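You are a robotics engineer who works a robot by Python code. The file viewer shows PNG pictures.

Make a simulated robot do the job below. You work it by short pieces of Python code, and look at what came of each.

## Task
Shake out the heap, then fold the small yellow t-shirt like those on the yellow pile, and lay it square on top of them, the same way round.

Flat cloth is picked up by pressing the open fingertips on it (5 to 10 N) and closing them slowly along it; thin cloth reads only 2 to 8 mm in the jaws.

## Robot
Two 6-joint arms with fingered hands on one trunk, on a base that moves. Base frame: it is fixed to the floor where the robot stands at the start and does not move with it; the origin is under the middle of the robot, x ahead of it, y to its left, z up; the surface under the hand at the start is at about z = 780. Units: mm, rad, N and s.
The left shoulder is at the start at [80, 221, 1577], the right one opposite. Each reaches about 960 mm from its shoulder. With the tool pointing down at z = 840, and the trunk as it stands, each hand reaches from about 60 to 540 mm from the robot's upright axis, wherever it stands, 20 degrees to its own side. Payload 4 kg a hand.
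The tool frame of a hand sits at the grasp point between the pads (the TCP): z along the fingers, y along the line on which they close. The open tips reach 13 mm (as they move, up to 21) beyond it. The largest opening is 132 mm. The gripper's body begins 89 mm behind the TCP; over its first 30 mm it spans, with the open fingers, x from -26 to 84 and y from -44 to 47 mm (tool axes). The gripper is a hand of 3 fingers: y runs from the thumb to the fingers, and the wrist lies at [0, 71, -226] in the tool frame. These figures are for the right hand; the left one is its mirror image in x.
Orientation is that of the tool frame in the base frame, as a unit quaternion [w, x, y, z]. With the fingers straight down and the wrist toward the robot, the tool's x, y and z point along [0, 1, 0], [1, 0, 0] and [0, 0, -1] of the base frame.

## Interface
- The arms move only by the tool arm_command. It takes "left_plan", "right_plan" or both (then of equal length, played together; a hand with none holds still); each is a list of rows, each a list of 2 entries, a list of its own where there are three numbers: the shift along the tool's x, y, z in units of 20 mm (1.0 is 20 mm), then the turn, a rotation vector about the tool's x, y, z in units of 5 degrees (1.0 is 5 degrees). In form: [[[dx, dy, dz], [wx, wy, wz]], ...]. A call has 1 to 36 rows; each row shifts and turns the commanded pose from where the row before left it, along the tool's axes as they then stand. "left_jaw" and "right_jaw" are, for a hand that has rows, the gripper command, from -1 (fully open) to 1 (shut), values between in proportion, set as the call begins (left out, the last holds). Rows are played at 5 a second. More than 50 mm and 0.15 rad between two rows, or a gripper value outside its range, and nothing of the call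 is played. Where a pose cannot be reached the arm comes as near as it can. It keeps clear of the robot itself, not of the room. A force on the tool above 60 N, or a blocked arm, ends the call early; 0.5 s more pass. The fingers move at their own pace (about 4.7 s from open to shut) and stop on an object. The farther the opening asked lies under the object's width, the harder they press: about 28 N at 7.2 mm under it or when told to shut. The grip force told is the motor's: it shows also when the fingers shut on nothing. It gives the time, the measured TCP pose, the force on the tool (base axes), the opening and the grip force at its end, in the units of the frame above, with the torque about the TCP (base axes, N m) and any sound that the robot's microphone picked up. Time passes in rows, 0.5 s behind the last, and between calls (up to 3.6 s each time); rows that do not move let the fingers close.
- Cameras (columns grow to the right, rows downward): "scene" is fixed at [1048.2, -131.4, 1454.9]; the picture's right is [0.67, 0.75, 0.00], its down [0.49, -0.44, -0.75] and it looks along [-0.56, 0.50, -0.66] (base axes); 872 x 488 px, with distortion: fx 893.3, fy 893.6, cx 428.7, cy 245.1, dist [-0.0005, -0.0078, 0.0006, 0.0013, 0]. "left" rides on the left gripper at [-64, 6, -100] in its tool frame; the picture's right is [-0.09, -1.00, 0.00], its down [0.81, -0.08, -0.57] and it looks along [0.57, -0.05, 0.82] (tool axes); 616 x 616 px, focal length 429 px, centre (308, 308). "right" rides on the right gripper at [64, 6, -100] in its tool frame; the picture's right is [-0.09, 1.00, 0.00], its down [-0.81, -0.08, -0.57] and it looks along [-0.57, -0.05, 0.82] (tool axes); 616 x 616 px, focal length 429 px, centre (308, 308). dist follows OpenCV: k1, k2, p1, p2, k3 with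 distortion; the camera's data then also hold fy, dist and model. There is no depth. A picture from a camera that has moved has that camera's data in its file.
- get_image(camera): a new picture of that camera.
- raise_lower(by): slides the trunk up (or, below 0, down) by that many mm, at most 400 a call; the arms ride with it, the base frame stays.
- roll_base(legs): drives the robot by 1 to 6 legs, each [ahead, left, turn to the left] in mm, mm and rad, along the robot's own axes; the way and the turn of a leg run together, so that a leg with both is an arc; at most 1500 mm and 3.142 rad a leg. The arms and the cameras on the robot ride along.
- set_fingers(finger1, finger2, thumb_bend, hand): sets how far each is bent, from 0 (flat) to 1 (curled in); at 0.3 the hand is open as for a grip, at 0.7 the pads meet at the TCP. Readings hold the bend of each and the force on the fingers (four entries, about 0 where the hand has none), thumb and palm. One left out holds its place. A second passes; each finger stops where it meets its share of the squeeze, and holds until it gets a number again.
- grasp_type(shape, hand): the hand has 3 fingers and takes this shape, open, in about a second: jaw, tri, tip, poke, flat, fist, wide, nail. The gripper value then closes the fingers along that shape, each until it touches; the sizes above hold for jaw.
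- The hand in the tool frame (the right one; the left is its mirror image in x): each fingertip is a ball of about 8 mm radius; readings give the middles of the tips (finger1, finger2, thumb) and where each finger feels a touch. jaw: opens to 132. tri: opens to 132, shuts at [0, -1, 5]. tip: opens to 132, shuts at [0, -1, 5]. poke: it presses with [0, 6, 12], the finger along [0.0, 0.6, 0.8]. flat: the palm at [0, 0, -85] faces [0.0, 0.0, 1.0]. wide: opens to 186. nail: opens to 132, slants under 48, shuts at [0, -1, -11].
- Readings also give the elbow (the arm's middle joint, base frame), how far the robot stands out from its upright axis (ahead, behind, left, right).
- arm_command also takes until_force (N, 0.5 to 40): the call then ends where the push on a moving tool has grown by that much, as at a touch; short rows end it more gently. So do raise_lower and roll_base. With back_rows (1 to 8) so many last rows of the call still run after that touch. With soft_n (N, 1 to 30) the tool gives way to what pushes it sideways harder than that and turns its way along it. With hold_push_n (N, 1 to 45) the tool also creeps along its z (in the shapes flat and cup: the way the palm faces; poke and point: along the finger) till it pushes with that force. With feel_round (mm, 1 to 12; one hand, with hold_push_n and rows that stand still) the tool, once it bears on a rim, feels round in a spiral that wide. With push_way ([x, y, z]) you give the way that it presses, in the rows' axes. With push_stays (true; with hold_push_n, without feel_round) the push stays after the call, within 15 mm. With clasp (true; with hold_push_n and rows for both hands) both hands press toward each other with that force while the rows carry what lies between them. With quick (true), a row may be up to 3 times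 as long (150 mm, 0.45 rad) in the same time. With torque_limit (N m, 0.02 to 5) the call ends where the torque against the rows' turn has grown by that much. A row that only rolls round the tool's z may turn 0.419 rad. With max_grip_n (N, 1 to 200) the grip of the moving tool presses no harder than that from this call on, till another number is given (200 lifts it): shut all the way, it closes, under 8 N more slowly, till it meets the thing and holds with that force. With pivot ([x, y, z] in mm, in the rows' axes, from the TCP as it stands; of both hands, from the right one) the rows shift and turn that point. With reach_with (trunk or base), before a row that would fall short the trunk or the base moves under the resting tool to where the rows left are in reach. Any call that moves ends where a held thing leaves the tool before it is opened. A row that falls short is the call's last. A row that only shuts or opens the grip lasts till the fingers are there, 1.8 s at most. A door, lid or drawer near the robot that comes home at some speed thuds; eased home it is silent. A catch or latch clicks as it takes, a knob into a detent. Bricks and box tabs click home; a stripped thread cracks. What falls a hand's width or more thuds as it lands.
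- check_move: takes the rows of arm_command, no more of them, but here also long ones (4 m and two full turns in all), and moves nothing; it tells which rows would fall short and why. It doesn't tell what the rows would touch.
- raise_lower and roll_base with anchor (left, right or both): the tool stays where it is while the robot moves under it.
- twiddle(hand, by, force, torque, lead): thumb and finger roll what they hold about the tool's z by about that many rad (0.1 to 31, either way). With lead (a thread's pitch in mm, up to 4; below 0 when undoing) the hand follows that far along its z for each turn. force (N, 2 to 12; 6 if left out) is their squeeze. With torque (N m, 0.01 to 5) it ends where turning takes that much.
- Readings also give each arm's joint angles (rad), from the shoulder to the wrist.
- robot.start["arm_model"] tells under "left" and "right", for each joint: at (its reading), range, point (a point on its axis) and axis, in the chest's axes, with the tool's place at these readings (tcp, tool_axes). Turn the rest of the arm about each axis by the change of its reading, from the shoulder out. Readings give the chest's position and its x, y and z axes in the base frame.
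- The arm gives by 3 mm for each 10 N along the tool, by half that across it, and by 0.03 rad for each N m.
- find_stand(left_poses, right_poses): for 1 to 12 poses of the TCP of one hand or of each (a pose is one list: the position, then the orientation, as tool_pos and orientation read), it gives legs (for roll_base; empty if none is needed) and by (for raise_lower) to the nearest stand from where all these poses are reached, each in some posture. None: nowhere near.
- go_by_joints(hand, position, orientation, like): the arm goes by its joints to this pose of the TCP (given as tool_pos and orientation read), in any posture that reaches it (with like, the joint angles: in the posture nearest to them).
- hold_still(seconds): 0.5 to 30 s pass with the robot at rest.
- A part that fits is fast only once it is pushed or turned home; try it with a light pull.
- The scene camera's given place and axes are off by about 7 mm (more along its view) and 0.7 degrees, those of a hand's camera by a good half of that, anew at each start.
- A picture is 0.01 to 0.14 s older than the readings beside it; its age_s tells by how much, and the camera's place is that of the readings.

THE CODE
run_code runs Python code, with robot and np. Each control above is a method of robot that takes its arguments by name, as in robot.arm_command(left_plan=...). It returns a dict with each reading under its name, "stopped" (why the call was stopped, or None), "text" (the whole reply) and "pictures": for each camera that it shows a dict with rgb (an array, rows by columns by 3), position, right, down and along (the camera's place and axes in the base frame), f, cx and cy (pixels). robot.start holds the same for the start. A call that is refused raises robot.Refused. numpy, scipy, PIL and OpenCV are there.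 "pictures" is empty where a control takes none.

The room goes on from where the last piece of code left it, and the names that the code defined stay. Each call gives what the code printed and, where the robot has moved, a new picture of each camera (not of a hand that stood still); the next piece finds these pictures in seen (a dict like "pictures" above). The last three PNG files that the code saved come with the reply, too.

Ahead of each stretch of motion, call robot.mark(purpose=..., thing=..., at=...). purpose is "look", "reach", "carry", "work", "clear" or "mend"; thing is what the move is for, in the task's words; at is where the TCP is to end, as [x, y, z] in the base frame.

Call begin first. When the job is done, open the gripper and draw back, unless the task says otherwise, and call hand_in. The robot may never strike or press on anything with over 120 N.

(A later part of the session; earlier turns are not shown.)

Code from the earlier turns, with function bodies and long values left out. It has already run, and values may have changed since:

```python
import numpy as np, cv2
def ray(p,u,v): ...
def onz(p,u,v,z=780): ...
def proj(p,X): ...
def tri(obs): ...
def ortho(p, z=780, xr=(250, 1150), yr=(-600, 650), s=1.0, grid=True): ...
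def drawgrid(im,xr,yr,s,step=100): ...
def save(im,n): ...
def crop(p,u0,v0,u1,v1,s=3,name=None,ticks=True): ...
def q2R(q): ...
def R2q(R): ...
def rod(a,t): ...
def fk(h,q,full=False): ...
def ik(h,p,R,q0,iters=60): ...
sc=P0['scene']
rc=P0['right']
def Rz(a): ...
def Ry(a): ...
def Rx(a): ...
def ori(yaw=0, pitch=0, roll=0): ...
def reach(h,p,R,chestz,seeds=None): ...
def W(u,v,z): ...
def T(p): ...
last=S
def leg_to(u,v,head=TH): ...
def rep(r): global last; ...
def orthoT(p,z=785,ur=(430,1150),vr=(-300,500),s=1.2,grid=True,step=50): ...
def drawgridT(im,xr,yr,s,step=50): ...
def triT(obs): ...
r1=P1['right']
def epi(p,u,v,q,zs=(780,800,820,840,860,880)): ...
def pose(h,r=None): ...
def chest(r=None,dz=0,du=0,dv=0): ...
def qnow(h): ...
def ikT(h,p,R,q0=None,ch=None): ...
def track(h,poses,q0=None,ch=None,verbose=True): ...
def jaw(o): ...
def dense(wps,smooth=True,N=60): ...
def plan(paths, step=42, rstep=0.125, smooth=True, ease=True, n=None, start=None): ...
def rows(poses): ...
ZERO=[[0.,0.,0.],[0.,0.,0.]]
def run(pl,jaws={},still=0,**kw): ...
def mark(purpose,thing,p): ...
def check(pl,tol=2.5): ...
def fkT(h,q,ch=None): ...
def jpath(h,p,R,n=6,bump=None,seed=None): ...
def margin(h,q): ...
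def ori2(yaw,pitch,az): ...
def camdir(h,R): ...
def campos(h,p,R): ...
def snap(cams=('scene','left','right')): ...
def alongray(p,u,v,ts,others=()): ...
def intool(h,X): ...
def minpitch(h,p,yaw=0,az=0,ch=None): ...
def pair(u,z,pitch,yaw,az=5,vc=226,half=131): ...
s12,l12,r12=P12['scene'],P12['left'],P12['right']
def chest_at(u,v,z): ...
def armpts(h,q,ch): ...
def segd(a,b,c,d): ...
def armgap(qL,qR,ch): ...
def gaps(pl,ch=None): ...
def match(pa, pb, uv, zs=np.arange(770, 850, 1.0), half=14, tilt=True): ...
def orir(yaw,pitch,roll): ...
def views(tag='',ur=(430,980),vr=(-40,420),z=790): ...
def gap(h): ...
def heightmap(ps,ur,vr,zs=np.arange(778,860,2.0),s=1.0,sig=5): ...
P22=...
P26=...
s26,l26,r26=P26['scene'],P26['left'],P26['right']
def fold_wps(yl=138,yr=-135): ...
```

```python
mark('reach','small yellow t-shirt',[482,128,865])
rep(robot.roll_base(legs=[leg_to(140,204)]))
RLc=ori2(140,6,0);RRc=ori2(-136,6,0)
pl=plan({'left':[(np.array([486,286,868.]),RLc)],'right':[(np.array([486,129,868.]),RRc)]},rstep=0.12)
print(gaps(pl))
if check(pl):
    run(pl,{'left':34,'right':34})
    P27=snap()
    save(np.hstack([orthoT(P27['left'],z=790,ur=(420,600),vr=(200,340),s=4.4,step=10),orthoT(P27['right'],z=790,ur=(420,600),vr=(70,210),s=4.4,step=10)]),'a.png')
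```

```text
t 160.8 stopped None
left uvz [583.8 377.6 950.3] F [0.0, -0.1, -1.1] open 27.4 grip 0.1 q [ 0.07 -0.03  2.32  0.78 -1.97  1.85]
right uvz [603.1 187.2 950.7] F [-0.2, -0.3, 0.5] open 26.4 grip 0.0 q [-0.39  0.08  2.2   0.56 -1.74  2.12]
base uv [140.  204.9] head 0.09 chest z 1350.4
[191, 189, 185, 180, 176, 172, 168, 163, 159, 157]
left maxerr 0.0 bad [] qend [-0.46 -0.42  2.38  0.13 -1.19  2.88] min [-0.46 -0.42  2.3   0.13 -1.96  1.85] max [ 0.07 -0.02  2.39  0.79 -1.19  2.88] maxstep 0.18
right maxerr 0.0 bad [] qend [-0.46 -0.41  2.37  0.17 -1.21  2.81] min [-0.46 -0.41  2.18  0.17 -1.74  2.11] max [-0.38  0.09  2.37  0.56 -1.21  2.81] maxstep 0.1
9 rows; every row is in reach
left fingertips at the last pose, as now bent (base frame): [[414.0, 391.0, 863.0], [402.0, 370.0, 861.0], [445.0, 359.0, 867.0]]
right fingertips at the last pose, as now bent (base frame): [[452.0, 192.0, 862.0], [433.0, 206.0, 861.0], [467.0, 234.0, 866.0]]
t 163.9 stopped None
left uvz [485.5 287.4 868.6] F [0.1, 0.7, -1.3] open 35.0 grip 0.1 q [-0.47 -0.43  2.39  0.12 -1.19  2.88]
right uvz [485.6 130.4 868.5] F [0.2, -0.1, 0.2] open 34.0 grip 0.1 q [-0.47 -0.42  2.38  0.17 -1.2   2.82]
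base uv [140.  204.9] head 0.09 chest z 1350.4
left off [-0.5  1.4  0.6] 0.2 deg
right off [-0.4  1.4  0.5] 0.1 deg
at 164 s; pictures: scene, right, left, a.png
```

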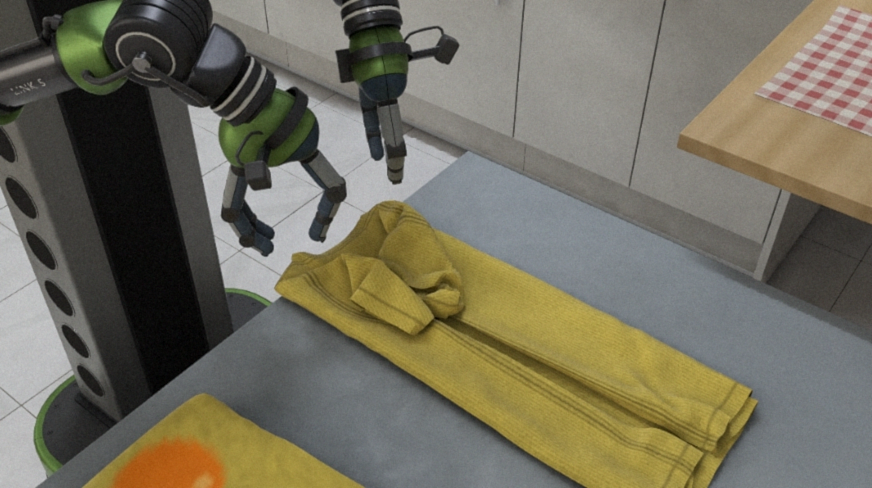

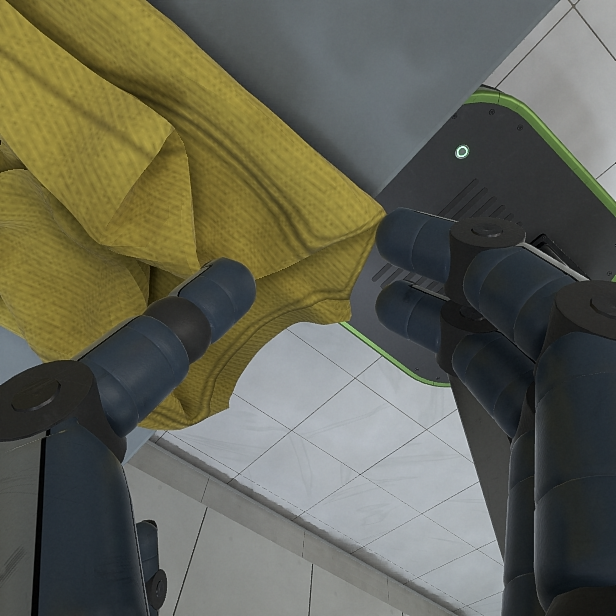

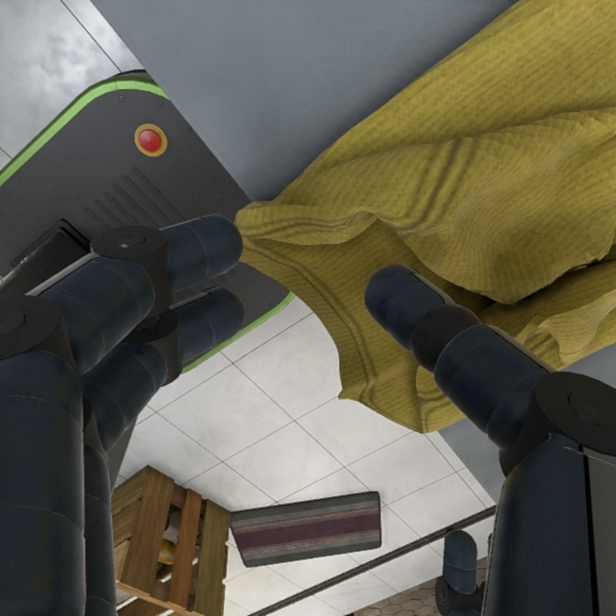

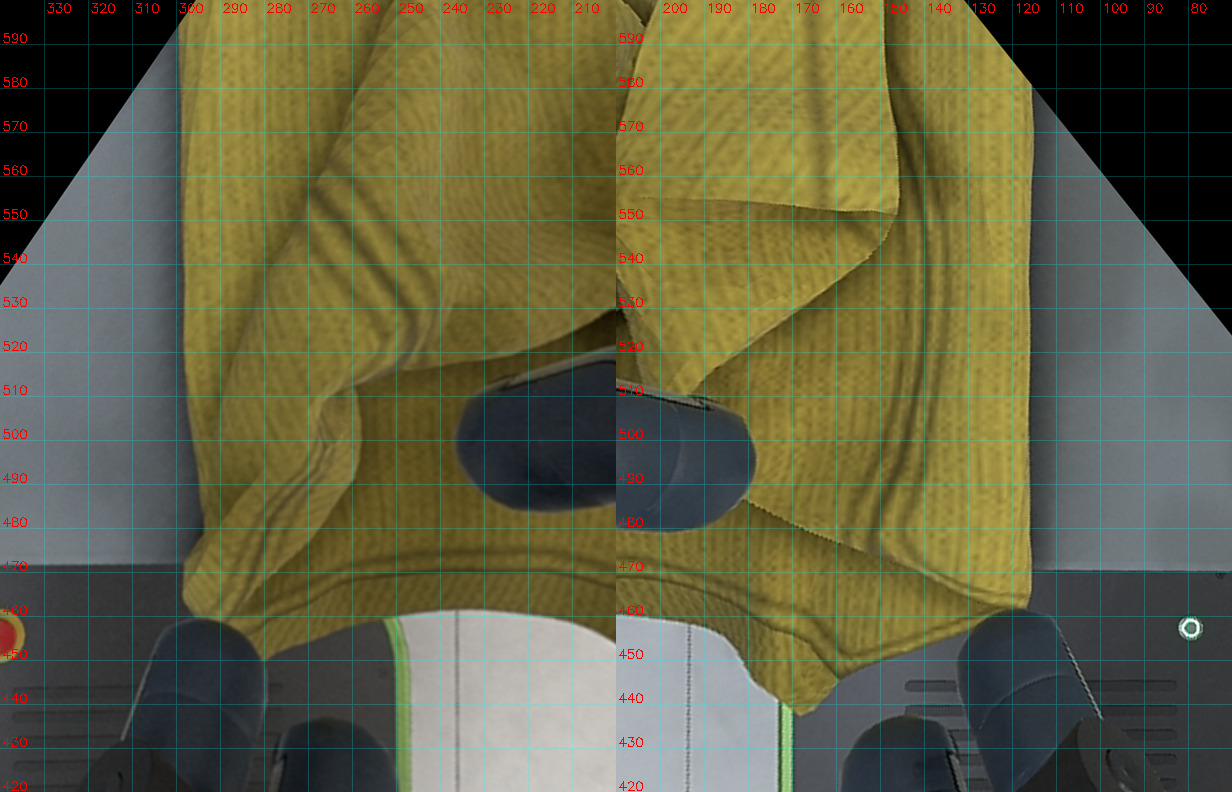

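```python
gL=np.array([478,289,796.]);gR=np.array([479,126,796.])
pl=plan({'left':[(np.array([479,289,830.]),RLc),(gL,RLc)],'right':[(np.array([480,127,830.]),RRc),(gR,RRc)]},step=18)
if check(pl):
    mark('reach','small yellow t-shirt',gR)
    run(pl)
    pa=snap(('left','right'));save(np.hstack([pa['left']['rgb'],pa['right']['rgb']]),'a.png')
    mark('work','small yellow t-shirt',[484,128,850])
    r=rep(robot.arm_command(left_plan=[ZERO]*8,right_plan=[ZERO]*8,left_jaw=1.0,right_jaw=1.0,hold_push_n=6))
    print('gaps',gap('left'),gap('right'))
    pl=plan({'left':[(np.array([486,288,860.]),ori2(139,6,0))],'right':[(np.array([486,127,860.]),ori2(-136,6,0))]},step=18)
    if min(gap('left'),gap('right'))>5 and check(pl):
        run(pl);print('gaps',gap('left'),gap('right'))
```

```text
left maxerr 0.1 bad [] qend [-0.46 -0.47  2.2   0.15 -0.96  2.84] min [-0.46 -0.47  2.2   0.13 -1.2   2.84] max [-0.45 -0.41  2.37  0.15 -0.96  2.87] maxstep 0.05
right maxerr 0.1 bad [] qend [-0.46 -0.46  2.19  0.2  -0.98  2.76] min [-0.46 -0.46  2.19  0.17 -1.21  2.76] max [-0.46 -0.4   2.37  0.2  -0.98  2.81] maxstep 0.05
6 rows; every row is in reach
left fingertips at the last pose, as now bent (base frame): [[403.0, 393.0, 790.0], [392.0, 372.0, 788.0], [441.0, 357.0, 794.0]]
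right fingertips at the last pose, as now bent (base frame): [[444.0, 183.0, 790.0], [425.0, 197.0, 788.0], [464.0, 232.0, 794.0]]
t 165.6 stopped None
left uvz [477.9 288.8 795.8] F [0.2, 0.1, -0.5] open 35.0 grip 0.1 q [-0.47 -0.49  2.21  0.14 -0.94  2.85]
right uvz [479.1 126.2 795.7] F [-0.2, -0.6, 1.1] open 34.0 grip 0.0 q [-0.46 -0.48  2.2   0.19 -0.97  2.76]
base uv [140.  204.9] head 0.09 chest z 1350.4
left off [-0.1 -0.2 -0.2] 0.3 deg
right off [ 0.1  0.2 -0.3] 0.1 deg
t 169.1 stopped None
left uvz [475.  288.7 793.5] F [-6.6, 0.4, 4.7] open 7.6 grip 28.1 q [-0.47 -0.49  2.2   0.14 -0.94  2.85]
right uvz [478.7 126.8 793. ] F [-1.9, 0.1, 6.6] open 5.6 grip 28.2 q [-0.46 -0.48  2.19  0.2  -0.96  2.76]
base uv [140.  204.9] head 0.09 chest z 1350.5
gaps 13.9 13.6
left maxerr 0.1 bad [] qend [-0.44 -0.42  2.35  0.16 -1.17  2.84] min [-0.46 -0.48  2.19  0.15 -1.17  2.84] max [-0.44 -0.42  2.35  0.16 -0.95  2.84] maxstep 0.06
right maxerr 0.1 bad [] qend [-0.44 -0.41  2.34  0.19 -1.18  2.79] min [-0.45 -0.46  2.18  0.19 -1.18  2.75] max [-0.44 -0.41  2.34  0.2  -0.96  2.79] maxstep 0.06
5 rows; every row is in reach
left fingertips at the last pose, as now bent (base frame): [[436.0, 382.0, 855.0], [421.0, 363.0, 852.0], [440.0, 365.0, 857.0]]
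right fingertips at the last pose, as now bent (base frame): [[465.0, 203.0, 853.0], [444.0, 215.0, 853.0], [462.0, 220.0, 857.0]]
t 170.8 stopped None
left uvz [489.2 288.  857.3] F [0.1, 0.4, -2.1] open 4.6 grip 12.4 q [-0.46 -0.43  2.35  0.14 -1.16  2.85]
right uvz [487.3 126.4 857.8] F [-0.2, 0.5, -0.5] open 5.0 grip 12.3 q [-0.45 -0.42  2.35  0.18 -1.18  2.79]
base uv [140.  204.9] head 0.09 chest z 1350.4
left off [ 3.2  0.  -2.7] 0.3 deg
right off [ 1.3 -0.6 -2.2] 0.5 deg
gaps 12.2 14.1
at 171 s; pictures: scene, right, left, a.png
```

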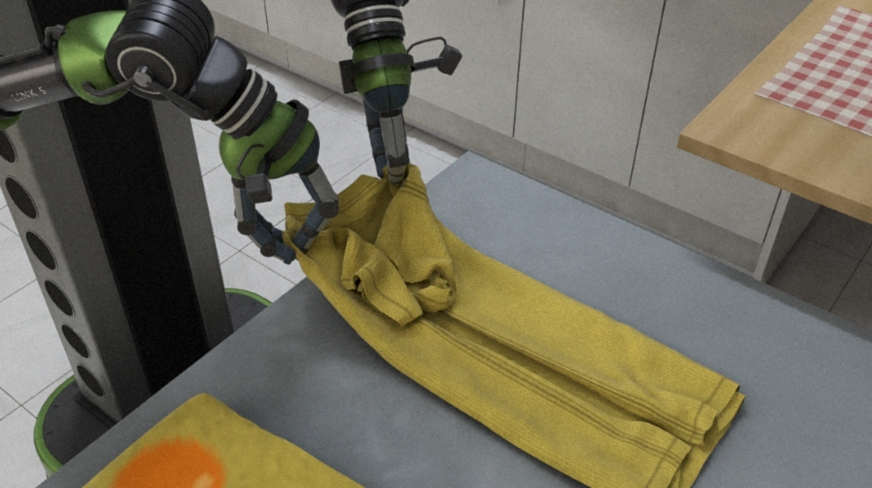

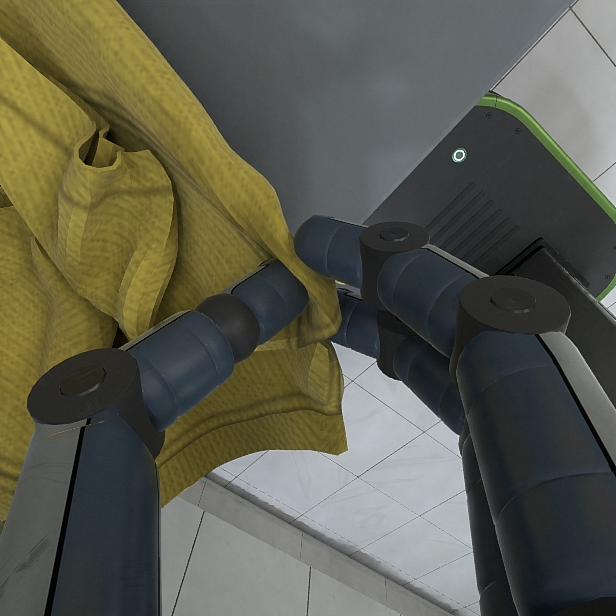

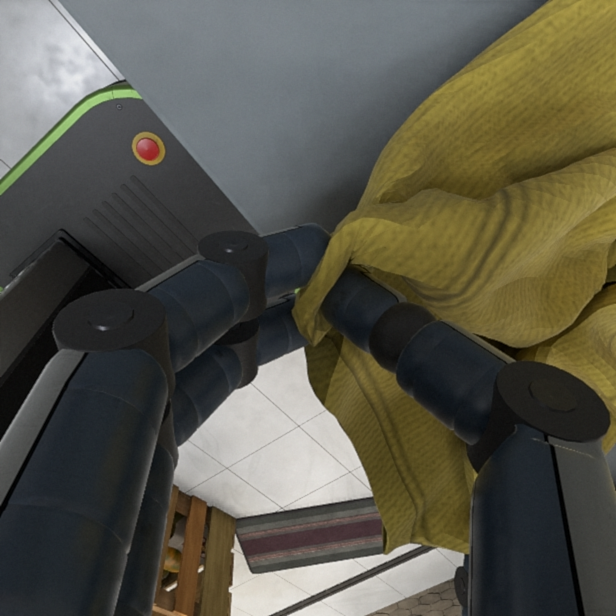

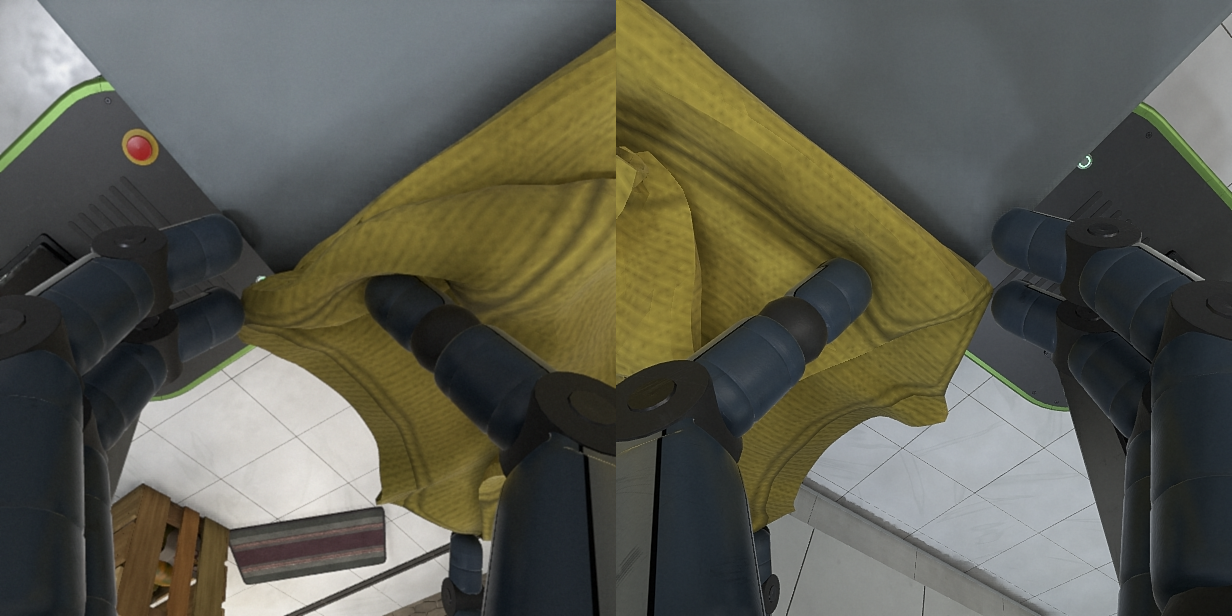

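```python
def pair2(u,z,pitch,vc=206,half=81,yl=138,yr=-135): return (np.array([u,vc+half,z],float),ori2(yl,pitch,0)),(np.array([u,vc-half,z],float),ori2(yr,pitch,0))
ws=[pair2(496,920,6),pair2(515,975,4),pair2(570,998,-2)]
pl=plan({'left':[w[0] for w in ws],'right':[w[1] for w in ws]},step=22)
if check(pl):
    mark('work','small yellow t-shirt',ws[-1][1][0])
    run(pl)
    P28=views(ur=(450,950),vr=(0,400))
```

```text
left maxerr 0.2 bad [] qend [-0.29  0.11  2.35  0.3  -1.84  2.88] min [-0.44 -0.42  2.34  0.15 -1.84  2.84] max [-0.29  0.11  2.52  0.3  -1.16  2.88] maxstep 0.1
right maxerr 0.2 bad [] qend [-0.28  0.11  2.35  0.34 -1.85  2.84] min [-0.44 -0.41  2.34  0.19 -1.85  2.79] max [-0.28  0.11  2.52  0.34 -1.19  2.84] maxstep 0.1
10 rows; every row is in reach
left fingertips at the last pose, as now bent (base frame): [[516.0, 396.0, 994.0], [501.0, 376.0, 994.0], [520.0, 379.0, 996.0]]
right fingertips at the last pose, as now bent (base frame): [[546.0, 216.0, 993.0], [524.0, 227.0, 995.0], [543.0, 233.0, 996.0]]
t 173.4 stopped None
left uvz [570.5 287.3 998.2] F [0.1, -0.1, -1.7] open 4.6 grip 12.2 q [-0.3   0.1   2.37  0.3  -1.84  2.88]
right uvz [569.8 124.4 998.1] F [-0.5, 0.4, -0.3] open 5.0 grip 12.6 q [-0.28  0.1   2.37  0.33 -1.85  2.85]
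base uv [140.  204.9] head 0.09 chest z 1350.4
left off [0.5 0.3 0.2] 0.3 deg
right off [-0.2 -0.6  0.1] 0.3 deg
at 174 s; pictures: scene, right, left, a.png, b.png
```

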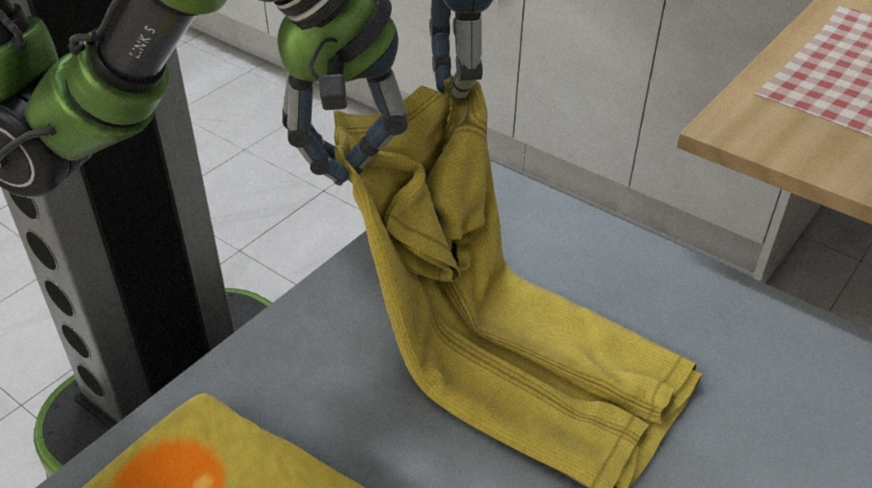

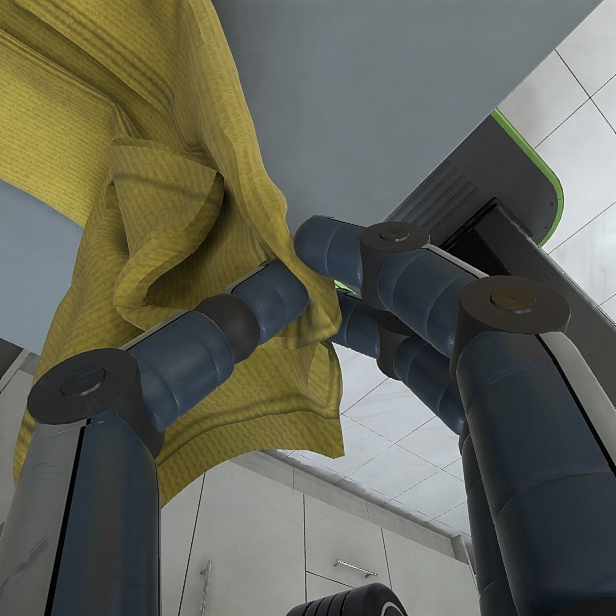

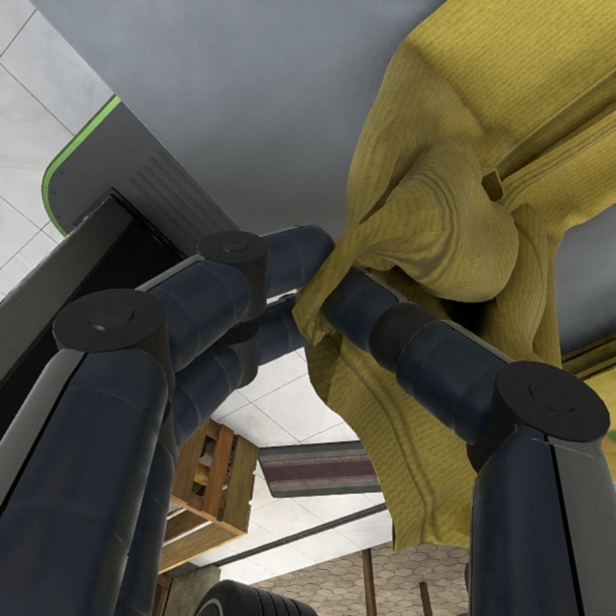

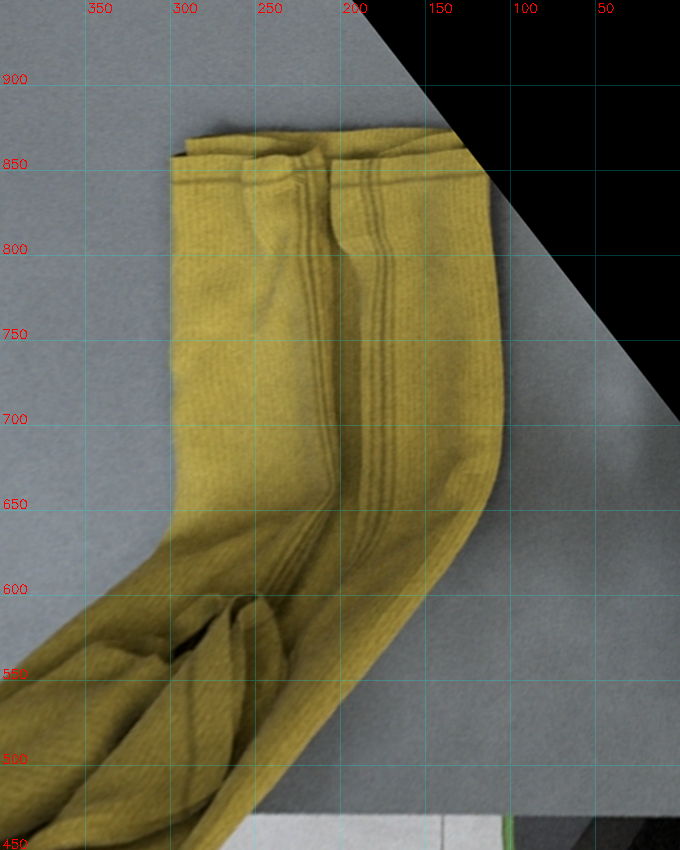

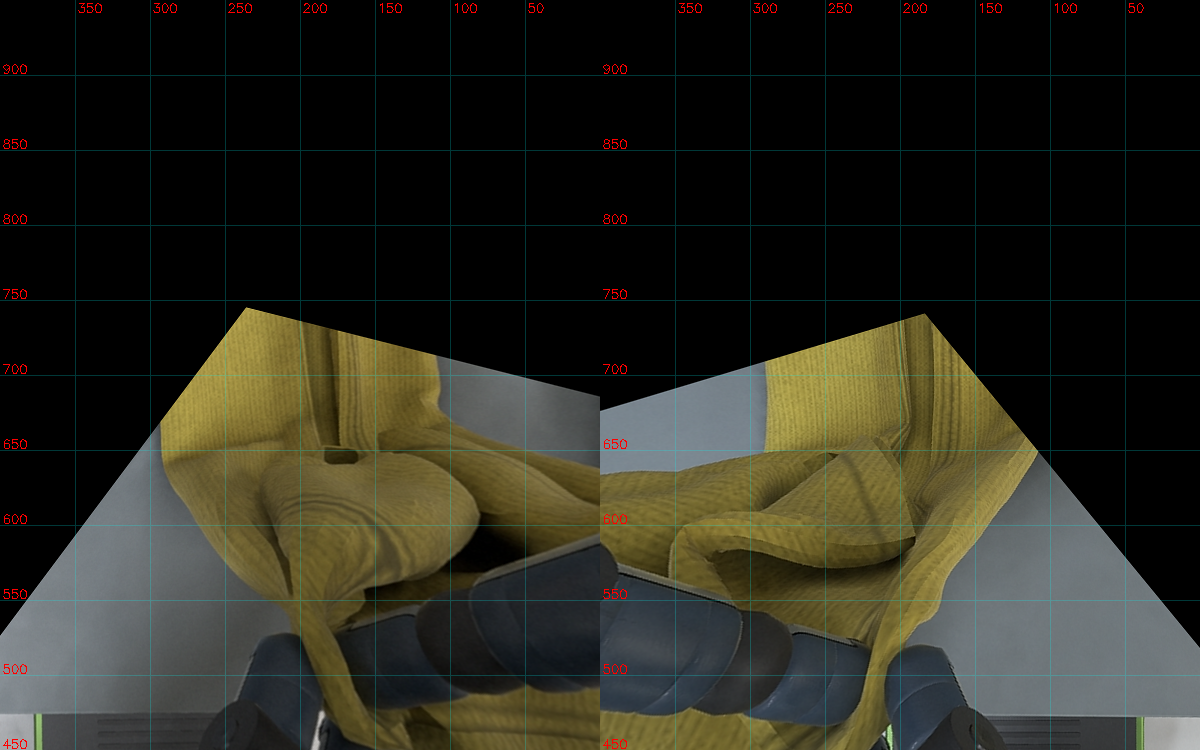

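```python
ws=[pair2(715,982,-10,vc=203),pair2(782,940,-20,vc=202),pair2(826,880,-30,vc=201),pair2(843,836,-36,vc=201)]
ch=chest_at(215,205,1350.4)
qL=qnow('left');qR=qnow('right')
for a,b in ws+[pair2(880,826,-28,vc=201)]:
    qL,e1=ikT('left',*a,qL,ch);qR,e2=ikT('right',*b,qR,ch);print(np.round(qL,2),round(e1),np.round(qR,2),round(e2))
mark('work','small yellow t-shirt',ws[-1][1][0])
rep(robot.roll_base(legs=[leg_to(215,203)]))
pl=plan({'left':[w[0] for w in ws],'right':[w[1] for w in ws]},step=24)
if last['stopped'] is None and check(pl):
    run(pl)
    P29=views(ur=(550,950),vr=(0,400),z=795)
```

```text
[-0.23  0.3   2.03  0.37 -1.85  2.86] 0 [-0.21  0.3   2.03  0.41 -1.86  2.82] 0
[-0.18  0.49  1.59  0.41 -1.77  2.82] 0 [-0.16  0.49  1.58  0.45 -1.79  2.77] 0
[-0.16  0.68  1.05  0.43 -1.62  2.74] 0 [-0.14  0.68  1.05  0.47 -1.64  2.68] 0
[-0.15  0.92  0.45  0.46 -1.39  2.62] 0 [-0.13  0.92  0.44  0.49 -1.41  2.55] 0
[-0.15  1.04  0.21  0.47 -1.16  2.5 ] 0 [-0.13  1.04  0.21  0.5  -1.18  2.43] 1
t 175.9 stopped None
left uvz [645.4 285.6 998.5] F [0.5, 0.0, -1.9] open 4.6 grip 12.5 q [-0.29  0.1   2.37  0.3  -1.84  2.88]
right uvz [645.1 122.3 998.2] F [-0.4, -0.5, -0.2] open 5.0 grip 12.9 q [-0.29  0.1   2.37  0.33 -1.85  2.85]
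base uv [216.3 202.5] head -0.03 chest z 1350.4
left maxerr 0.1 bad [] qend [-0.15  0.91  0.46  0.46 -1.4   2.61] min [-0.29  0.11  0.46  0.31 -1.86  2.61] max [-0.15  0.91  2.35  0.46 -1.4   2.88] maxstep 0.26
right maxerr 0.1 bad [] qend [-0.13  0.92  0.44  0.49 -1.41  2.55] min [-0.28  0.11  0.44  0.33 -1.86  2.55] max [-0.13  0.92  2.35  0.49 -1.41  2.85] maxstep 0.27
13 rows; every row is in reach
left fingertips at the last pose, as now bent (base frame): [[781.0, 439.0, 828.0], [770.0, 421.0, 838.0], [786.0, 423.0, 829.0]]
right fingertips at the last pose, as now bent (base frame): [[812.0, 260.0, 828.0], [795.0, 272.0, 841.0], [811.0, 278.0, 830.0]]
t 180.0 stopped None
left uvz [844.2 282.3 836.2] F [0.7, -0.5, -0.2] open 3.3 grip 12.9 q [-0.15  0.85  0.6   0.45 -1.46  2.65]
right uvz [844.7 119.9 834.9] F [-1.2, 0.0, 0.3] open 4.6 grip 12.4 q [-0.14  0.86  0.57  0.48 -1.46  2.58]
base uv [216.3 202.5] head -0.03 chest z 1350.4
left off [1.2 0.3 0.2] 0.3 deg
right off [ 1.7 -0.1 -1.1] 0.3 deg
at 180 s; pictures: scene, right, left, a.png, b.png
```

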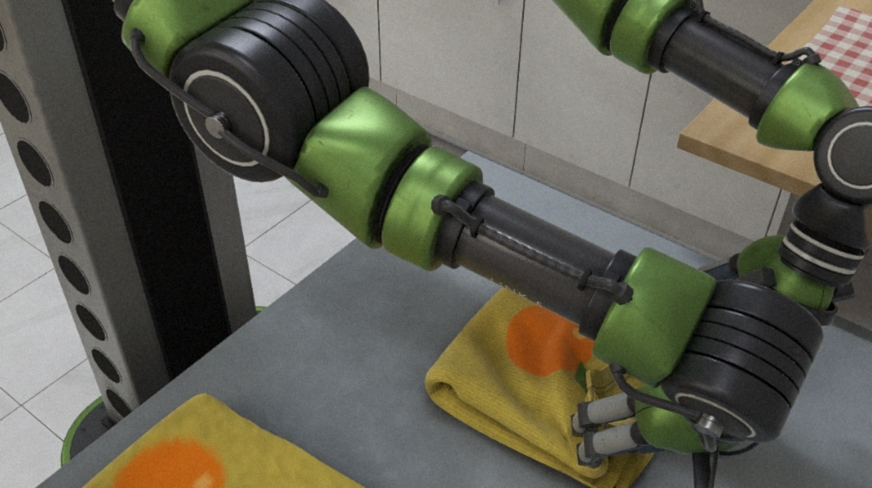

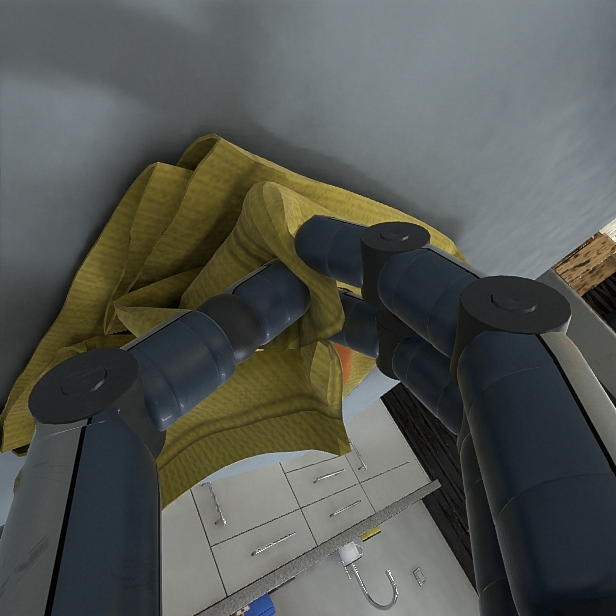

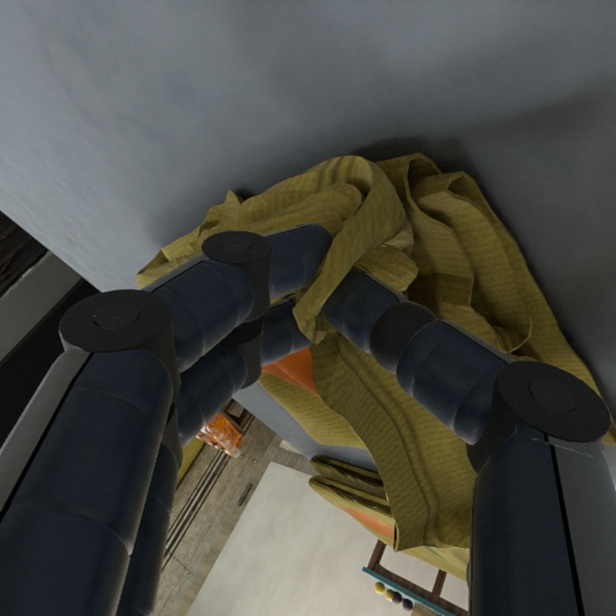

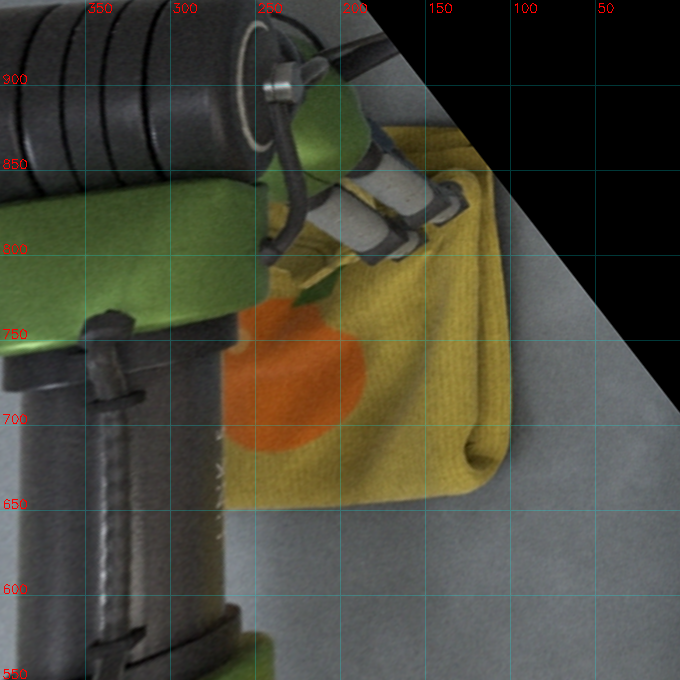

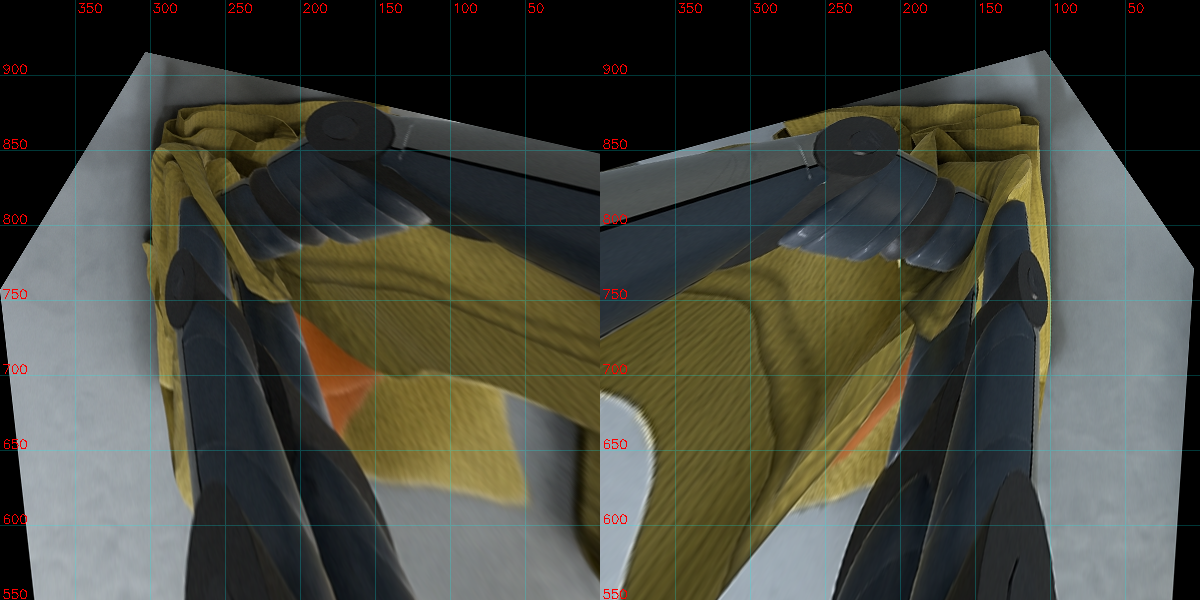

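```python
ws=[pair2(850,833,-35,vc=201),pair2(872,831,-27,vc=201,half=82),pair2(898,833,-16,vc=201,half=83)]
ws2=[pair2(905,870,-4,vc=201,half=88,yl=128,yr=-126),pair2(872,925,8,vc=200,half=98,yl=105,yr=-105),pair2(845,935,12,vc=200,half=100,yl=92,yr=-92)]
pl1=plan({'left':[w[0] for w in ws],'right':[w[1] for w in ws]},n=8,ease=False)
pl2=plan({'left':[w[0] for w in ws2],'right':[w[1] for w in ws2]},start={h:pl1[h][-1] for h in pl1},rstep=0.12)
pl={h:pl1[h]+pl2[h][1:] for h in pl1}
if check(pl):
    mark('clear','small yellow t-shirt',ws2[-1][1][0])
    run(pl,{'left':24,'right':24})
    P30=views(ur=(600,950),vr=(50,350),z=805)
```

```text
left maxerr 0.2 bad [] qend [-0.11  0.41  1.66  0.68 -1.71  1.86] min [-0.15  0.41  0.52  0.42 -1.71  1.86] max [-0.11  0.89  1.66  0.68 -1.27  2.63] maxstep 0.13
right maxerr 0.2 bad [] qend [-0.09  0.41  1.67  0.68 -1.72  1.86] min [-0.14  0.41  0.48  0.45 -1.72  1.86] max [-0.09  0.9   1.67  0.68 -1.29  2.56] maxstep 0.13
18 rows; every row is in reach
left fingertips at the last pose, as now bent (base frame): [[789.0, 450.0, 933.0], [766.0, 446.0, 928.0], [780.0, 435.0, 933.0]]
right fingertips at the last pose, as now bent (base frame): [[825.0, 249.0, 934.0], [802.0, 243.0, 930.0], [811.0, 259.0, 935.0]]
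t 184.9 stopped None
left uvz [844.7 300.2 934.6] F [0.5, -0.1, -1.1] open 26.4 grip 0.1 q [-0.11  0.41  1.68  0.68 -1.72  1.87]
right uvz [843.9  99.8 936.3] F [0.1, -0.3, 0.3] open 25.4 grip 0.1 q [-0.09  0.4   1.69  0.69 -1.73  1.86]
base uv [216.3 202.5] head -0.03 chest z 1350.4
left off [-0.3  0.2 -0.4] 0.2 deg
right off [-1.1 -0.2  1.3] 0.2 deg
at 185 s; pictures: scene, right, left, a.png, b.png
```

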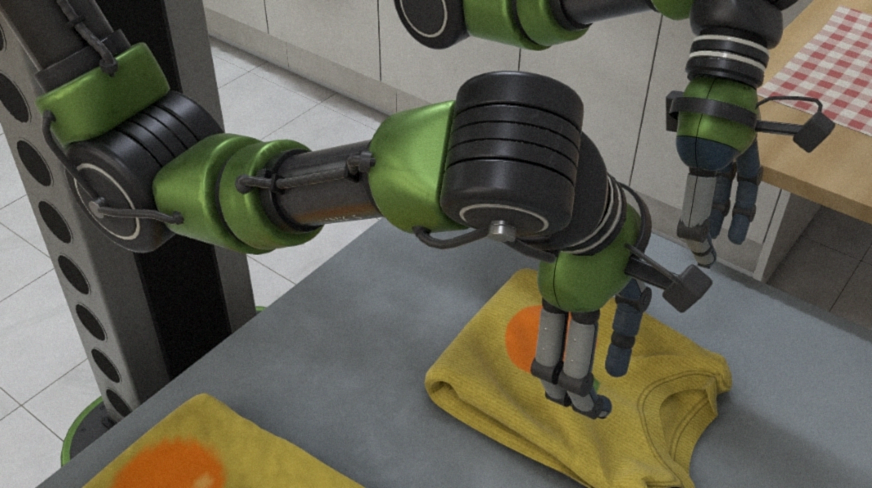

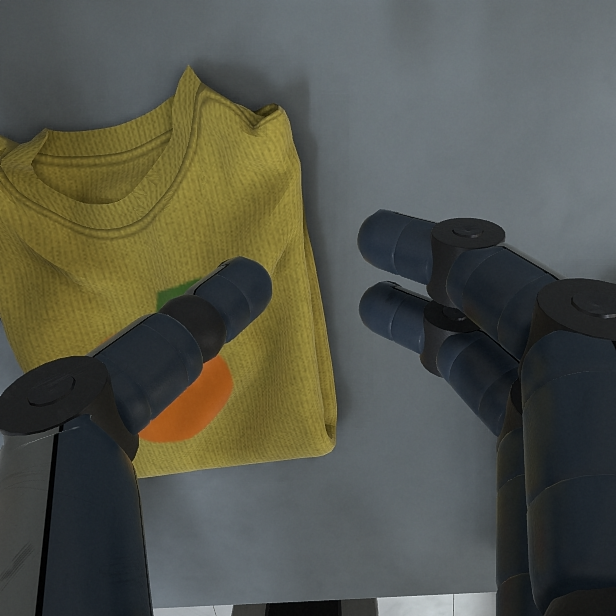

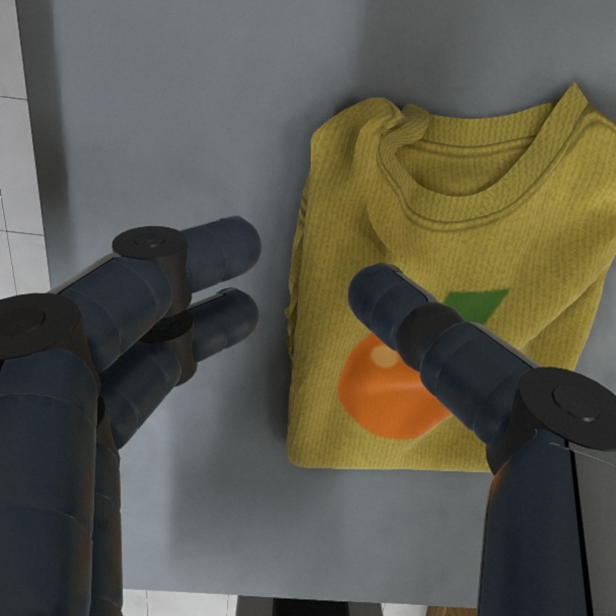

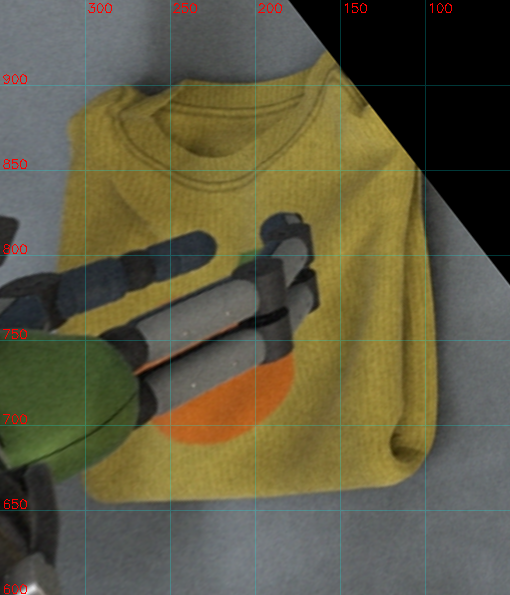

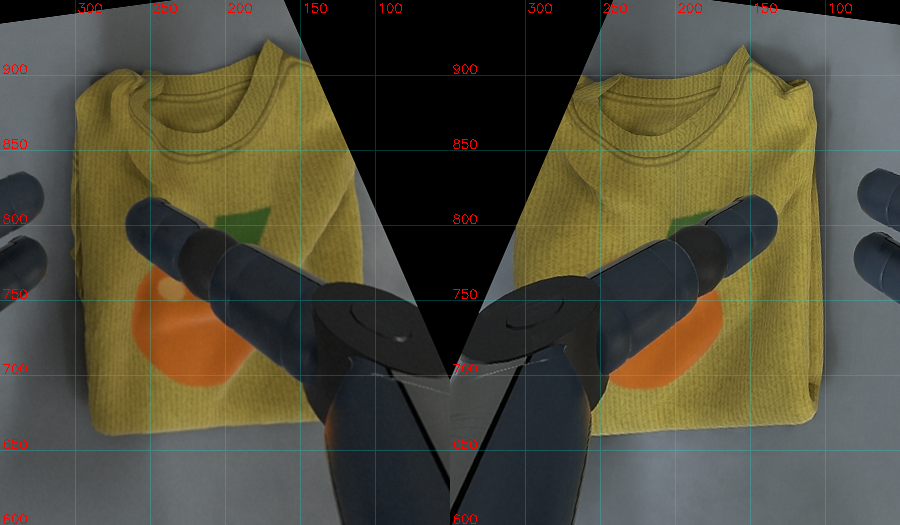

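```python
s30,l30,r30=P30['scene'],P30['left'],P30['right']
print('crate',triT([(r12,365,522),(P22['left'],407,450)]),triT([(r12,365,522),(P27['left'],150,465)]))
print('crate right',[np.round(T(onz(r12,475,525,z))) for z in (200,250,300)])
H,C,us,vs=heightmap([l30,r30],(660,920),(100,300),zs=np.arange(780,850,2.0),sig=6)
print('    ',' '.join('%4d'%v for v in vs[::15]))
for i in range(0,len(us),15): print('%4d'%us[i],' '.join('%4d'%H[i,j] if C[i,j]>0.5 else '   .' for j in range(0,len(vs),15)))
print('collar tip',triT([(l30,575,84),(r30,191,66)]))
save(np.hstack([orthoT(rc,z=816,ur=(500,800),vr=(-250,0),s=2.4,step=25),orthoT(r1,z=816,ur=(500,800),vr=(-250,0),s=2.4,step=25)]),'a.png')
save(np.hstack([orthoT(l30,z=797,ur=(780,930),vr=(220,340),s=5,step=10),orthoT(r30,z=797,ur=(780,930),vr=(70,190),s=5,step=10)]),'b.png')
save(np.hstack([orthoT(sc,z=816,ur=(500,800),vr=(-250,50),s=2,step=25),orthoT(s30,z=816,ur=(500,800),vr=(-250,50),s=2,step=25)]),'c.png')
```

```text
crate (array([-577.5, -389.7,  -29. ]), array([12., 12.])) (array([-480.8, -346.1,   55.7]), array([10.5, 10.5]))
crate right [array([-306., -613.,  200.]), array([-251., -574.,  250.]), array([-196., -534.,  300.])]
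      300  285  270  255  240  225  210  195  180  165  150  135  120  105
 920    .    .    .    .  788    .    .    .    .  786  812    .    .    .
 905    .  786    .    .  798    .    .    .    .  788    .  804    .    .
 890    .    .  798    .  808    .    .    .  788  796  798  802    .    .
 875    .  804    .    .  804    .    .  798    .  798  800  800  780  780
 860  782  780  808    .  804  806  798  800  802  800  800    .  784  784
 845  794  794    .  814  804    .  792  800  802    .  800  792  796  796
 830  798  798    .  814  814    .    .    .  806    .    .    .  802  804
 815  810  812    .    .  814  816  802  796  794  796    .    .  806  810
 800  818    .    .    .    .    .    .    .  790  794    .    .    .  800
 785  828  828    .    .    .    .  780    .    .    .    .    .  808  800
 770  840    .    .    .    .    .    .    .    .    .    .    .    .    .
 755  846    .    .    .    .    .    .    .    .    .    .    .    .    .
 740    .    .    .  806    .  846    .    .    .    .  796    .    .    .
 725    .  846    .    .    .    .  844    .    .    .  838    .    .    .
 710    .    .    .    .    .    .  808  804  802    .  830    .    .    .
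 695    .    .    .    .    .    .  808  806    .    .    .    .    .    .
 680    .    .    .  806  816  810  806  806    .    .    .    .    .    .
 665    .    .    .    .  808  806  806  798  796  796    .    .    .    .
collar tip (array([924.5, 159. , 783.5]), array([1.9, 1.9]))
at 185 s; pictures: a.png, b.png, c.png
```

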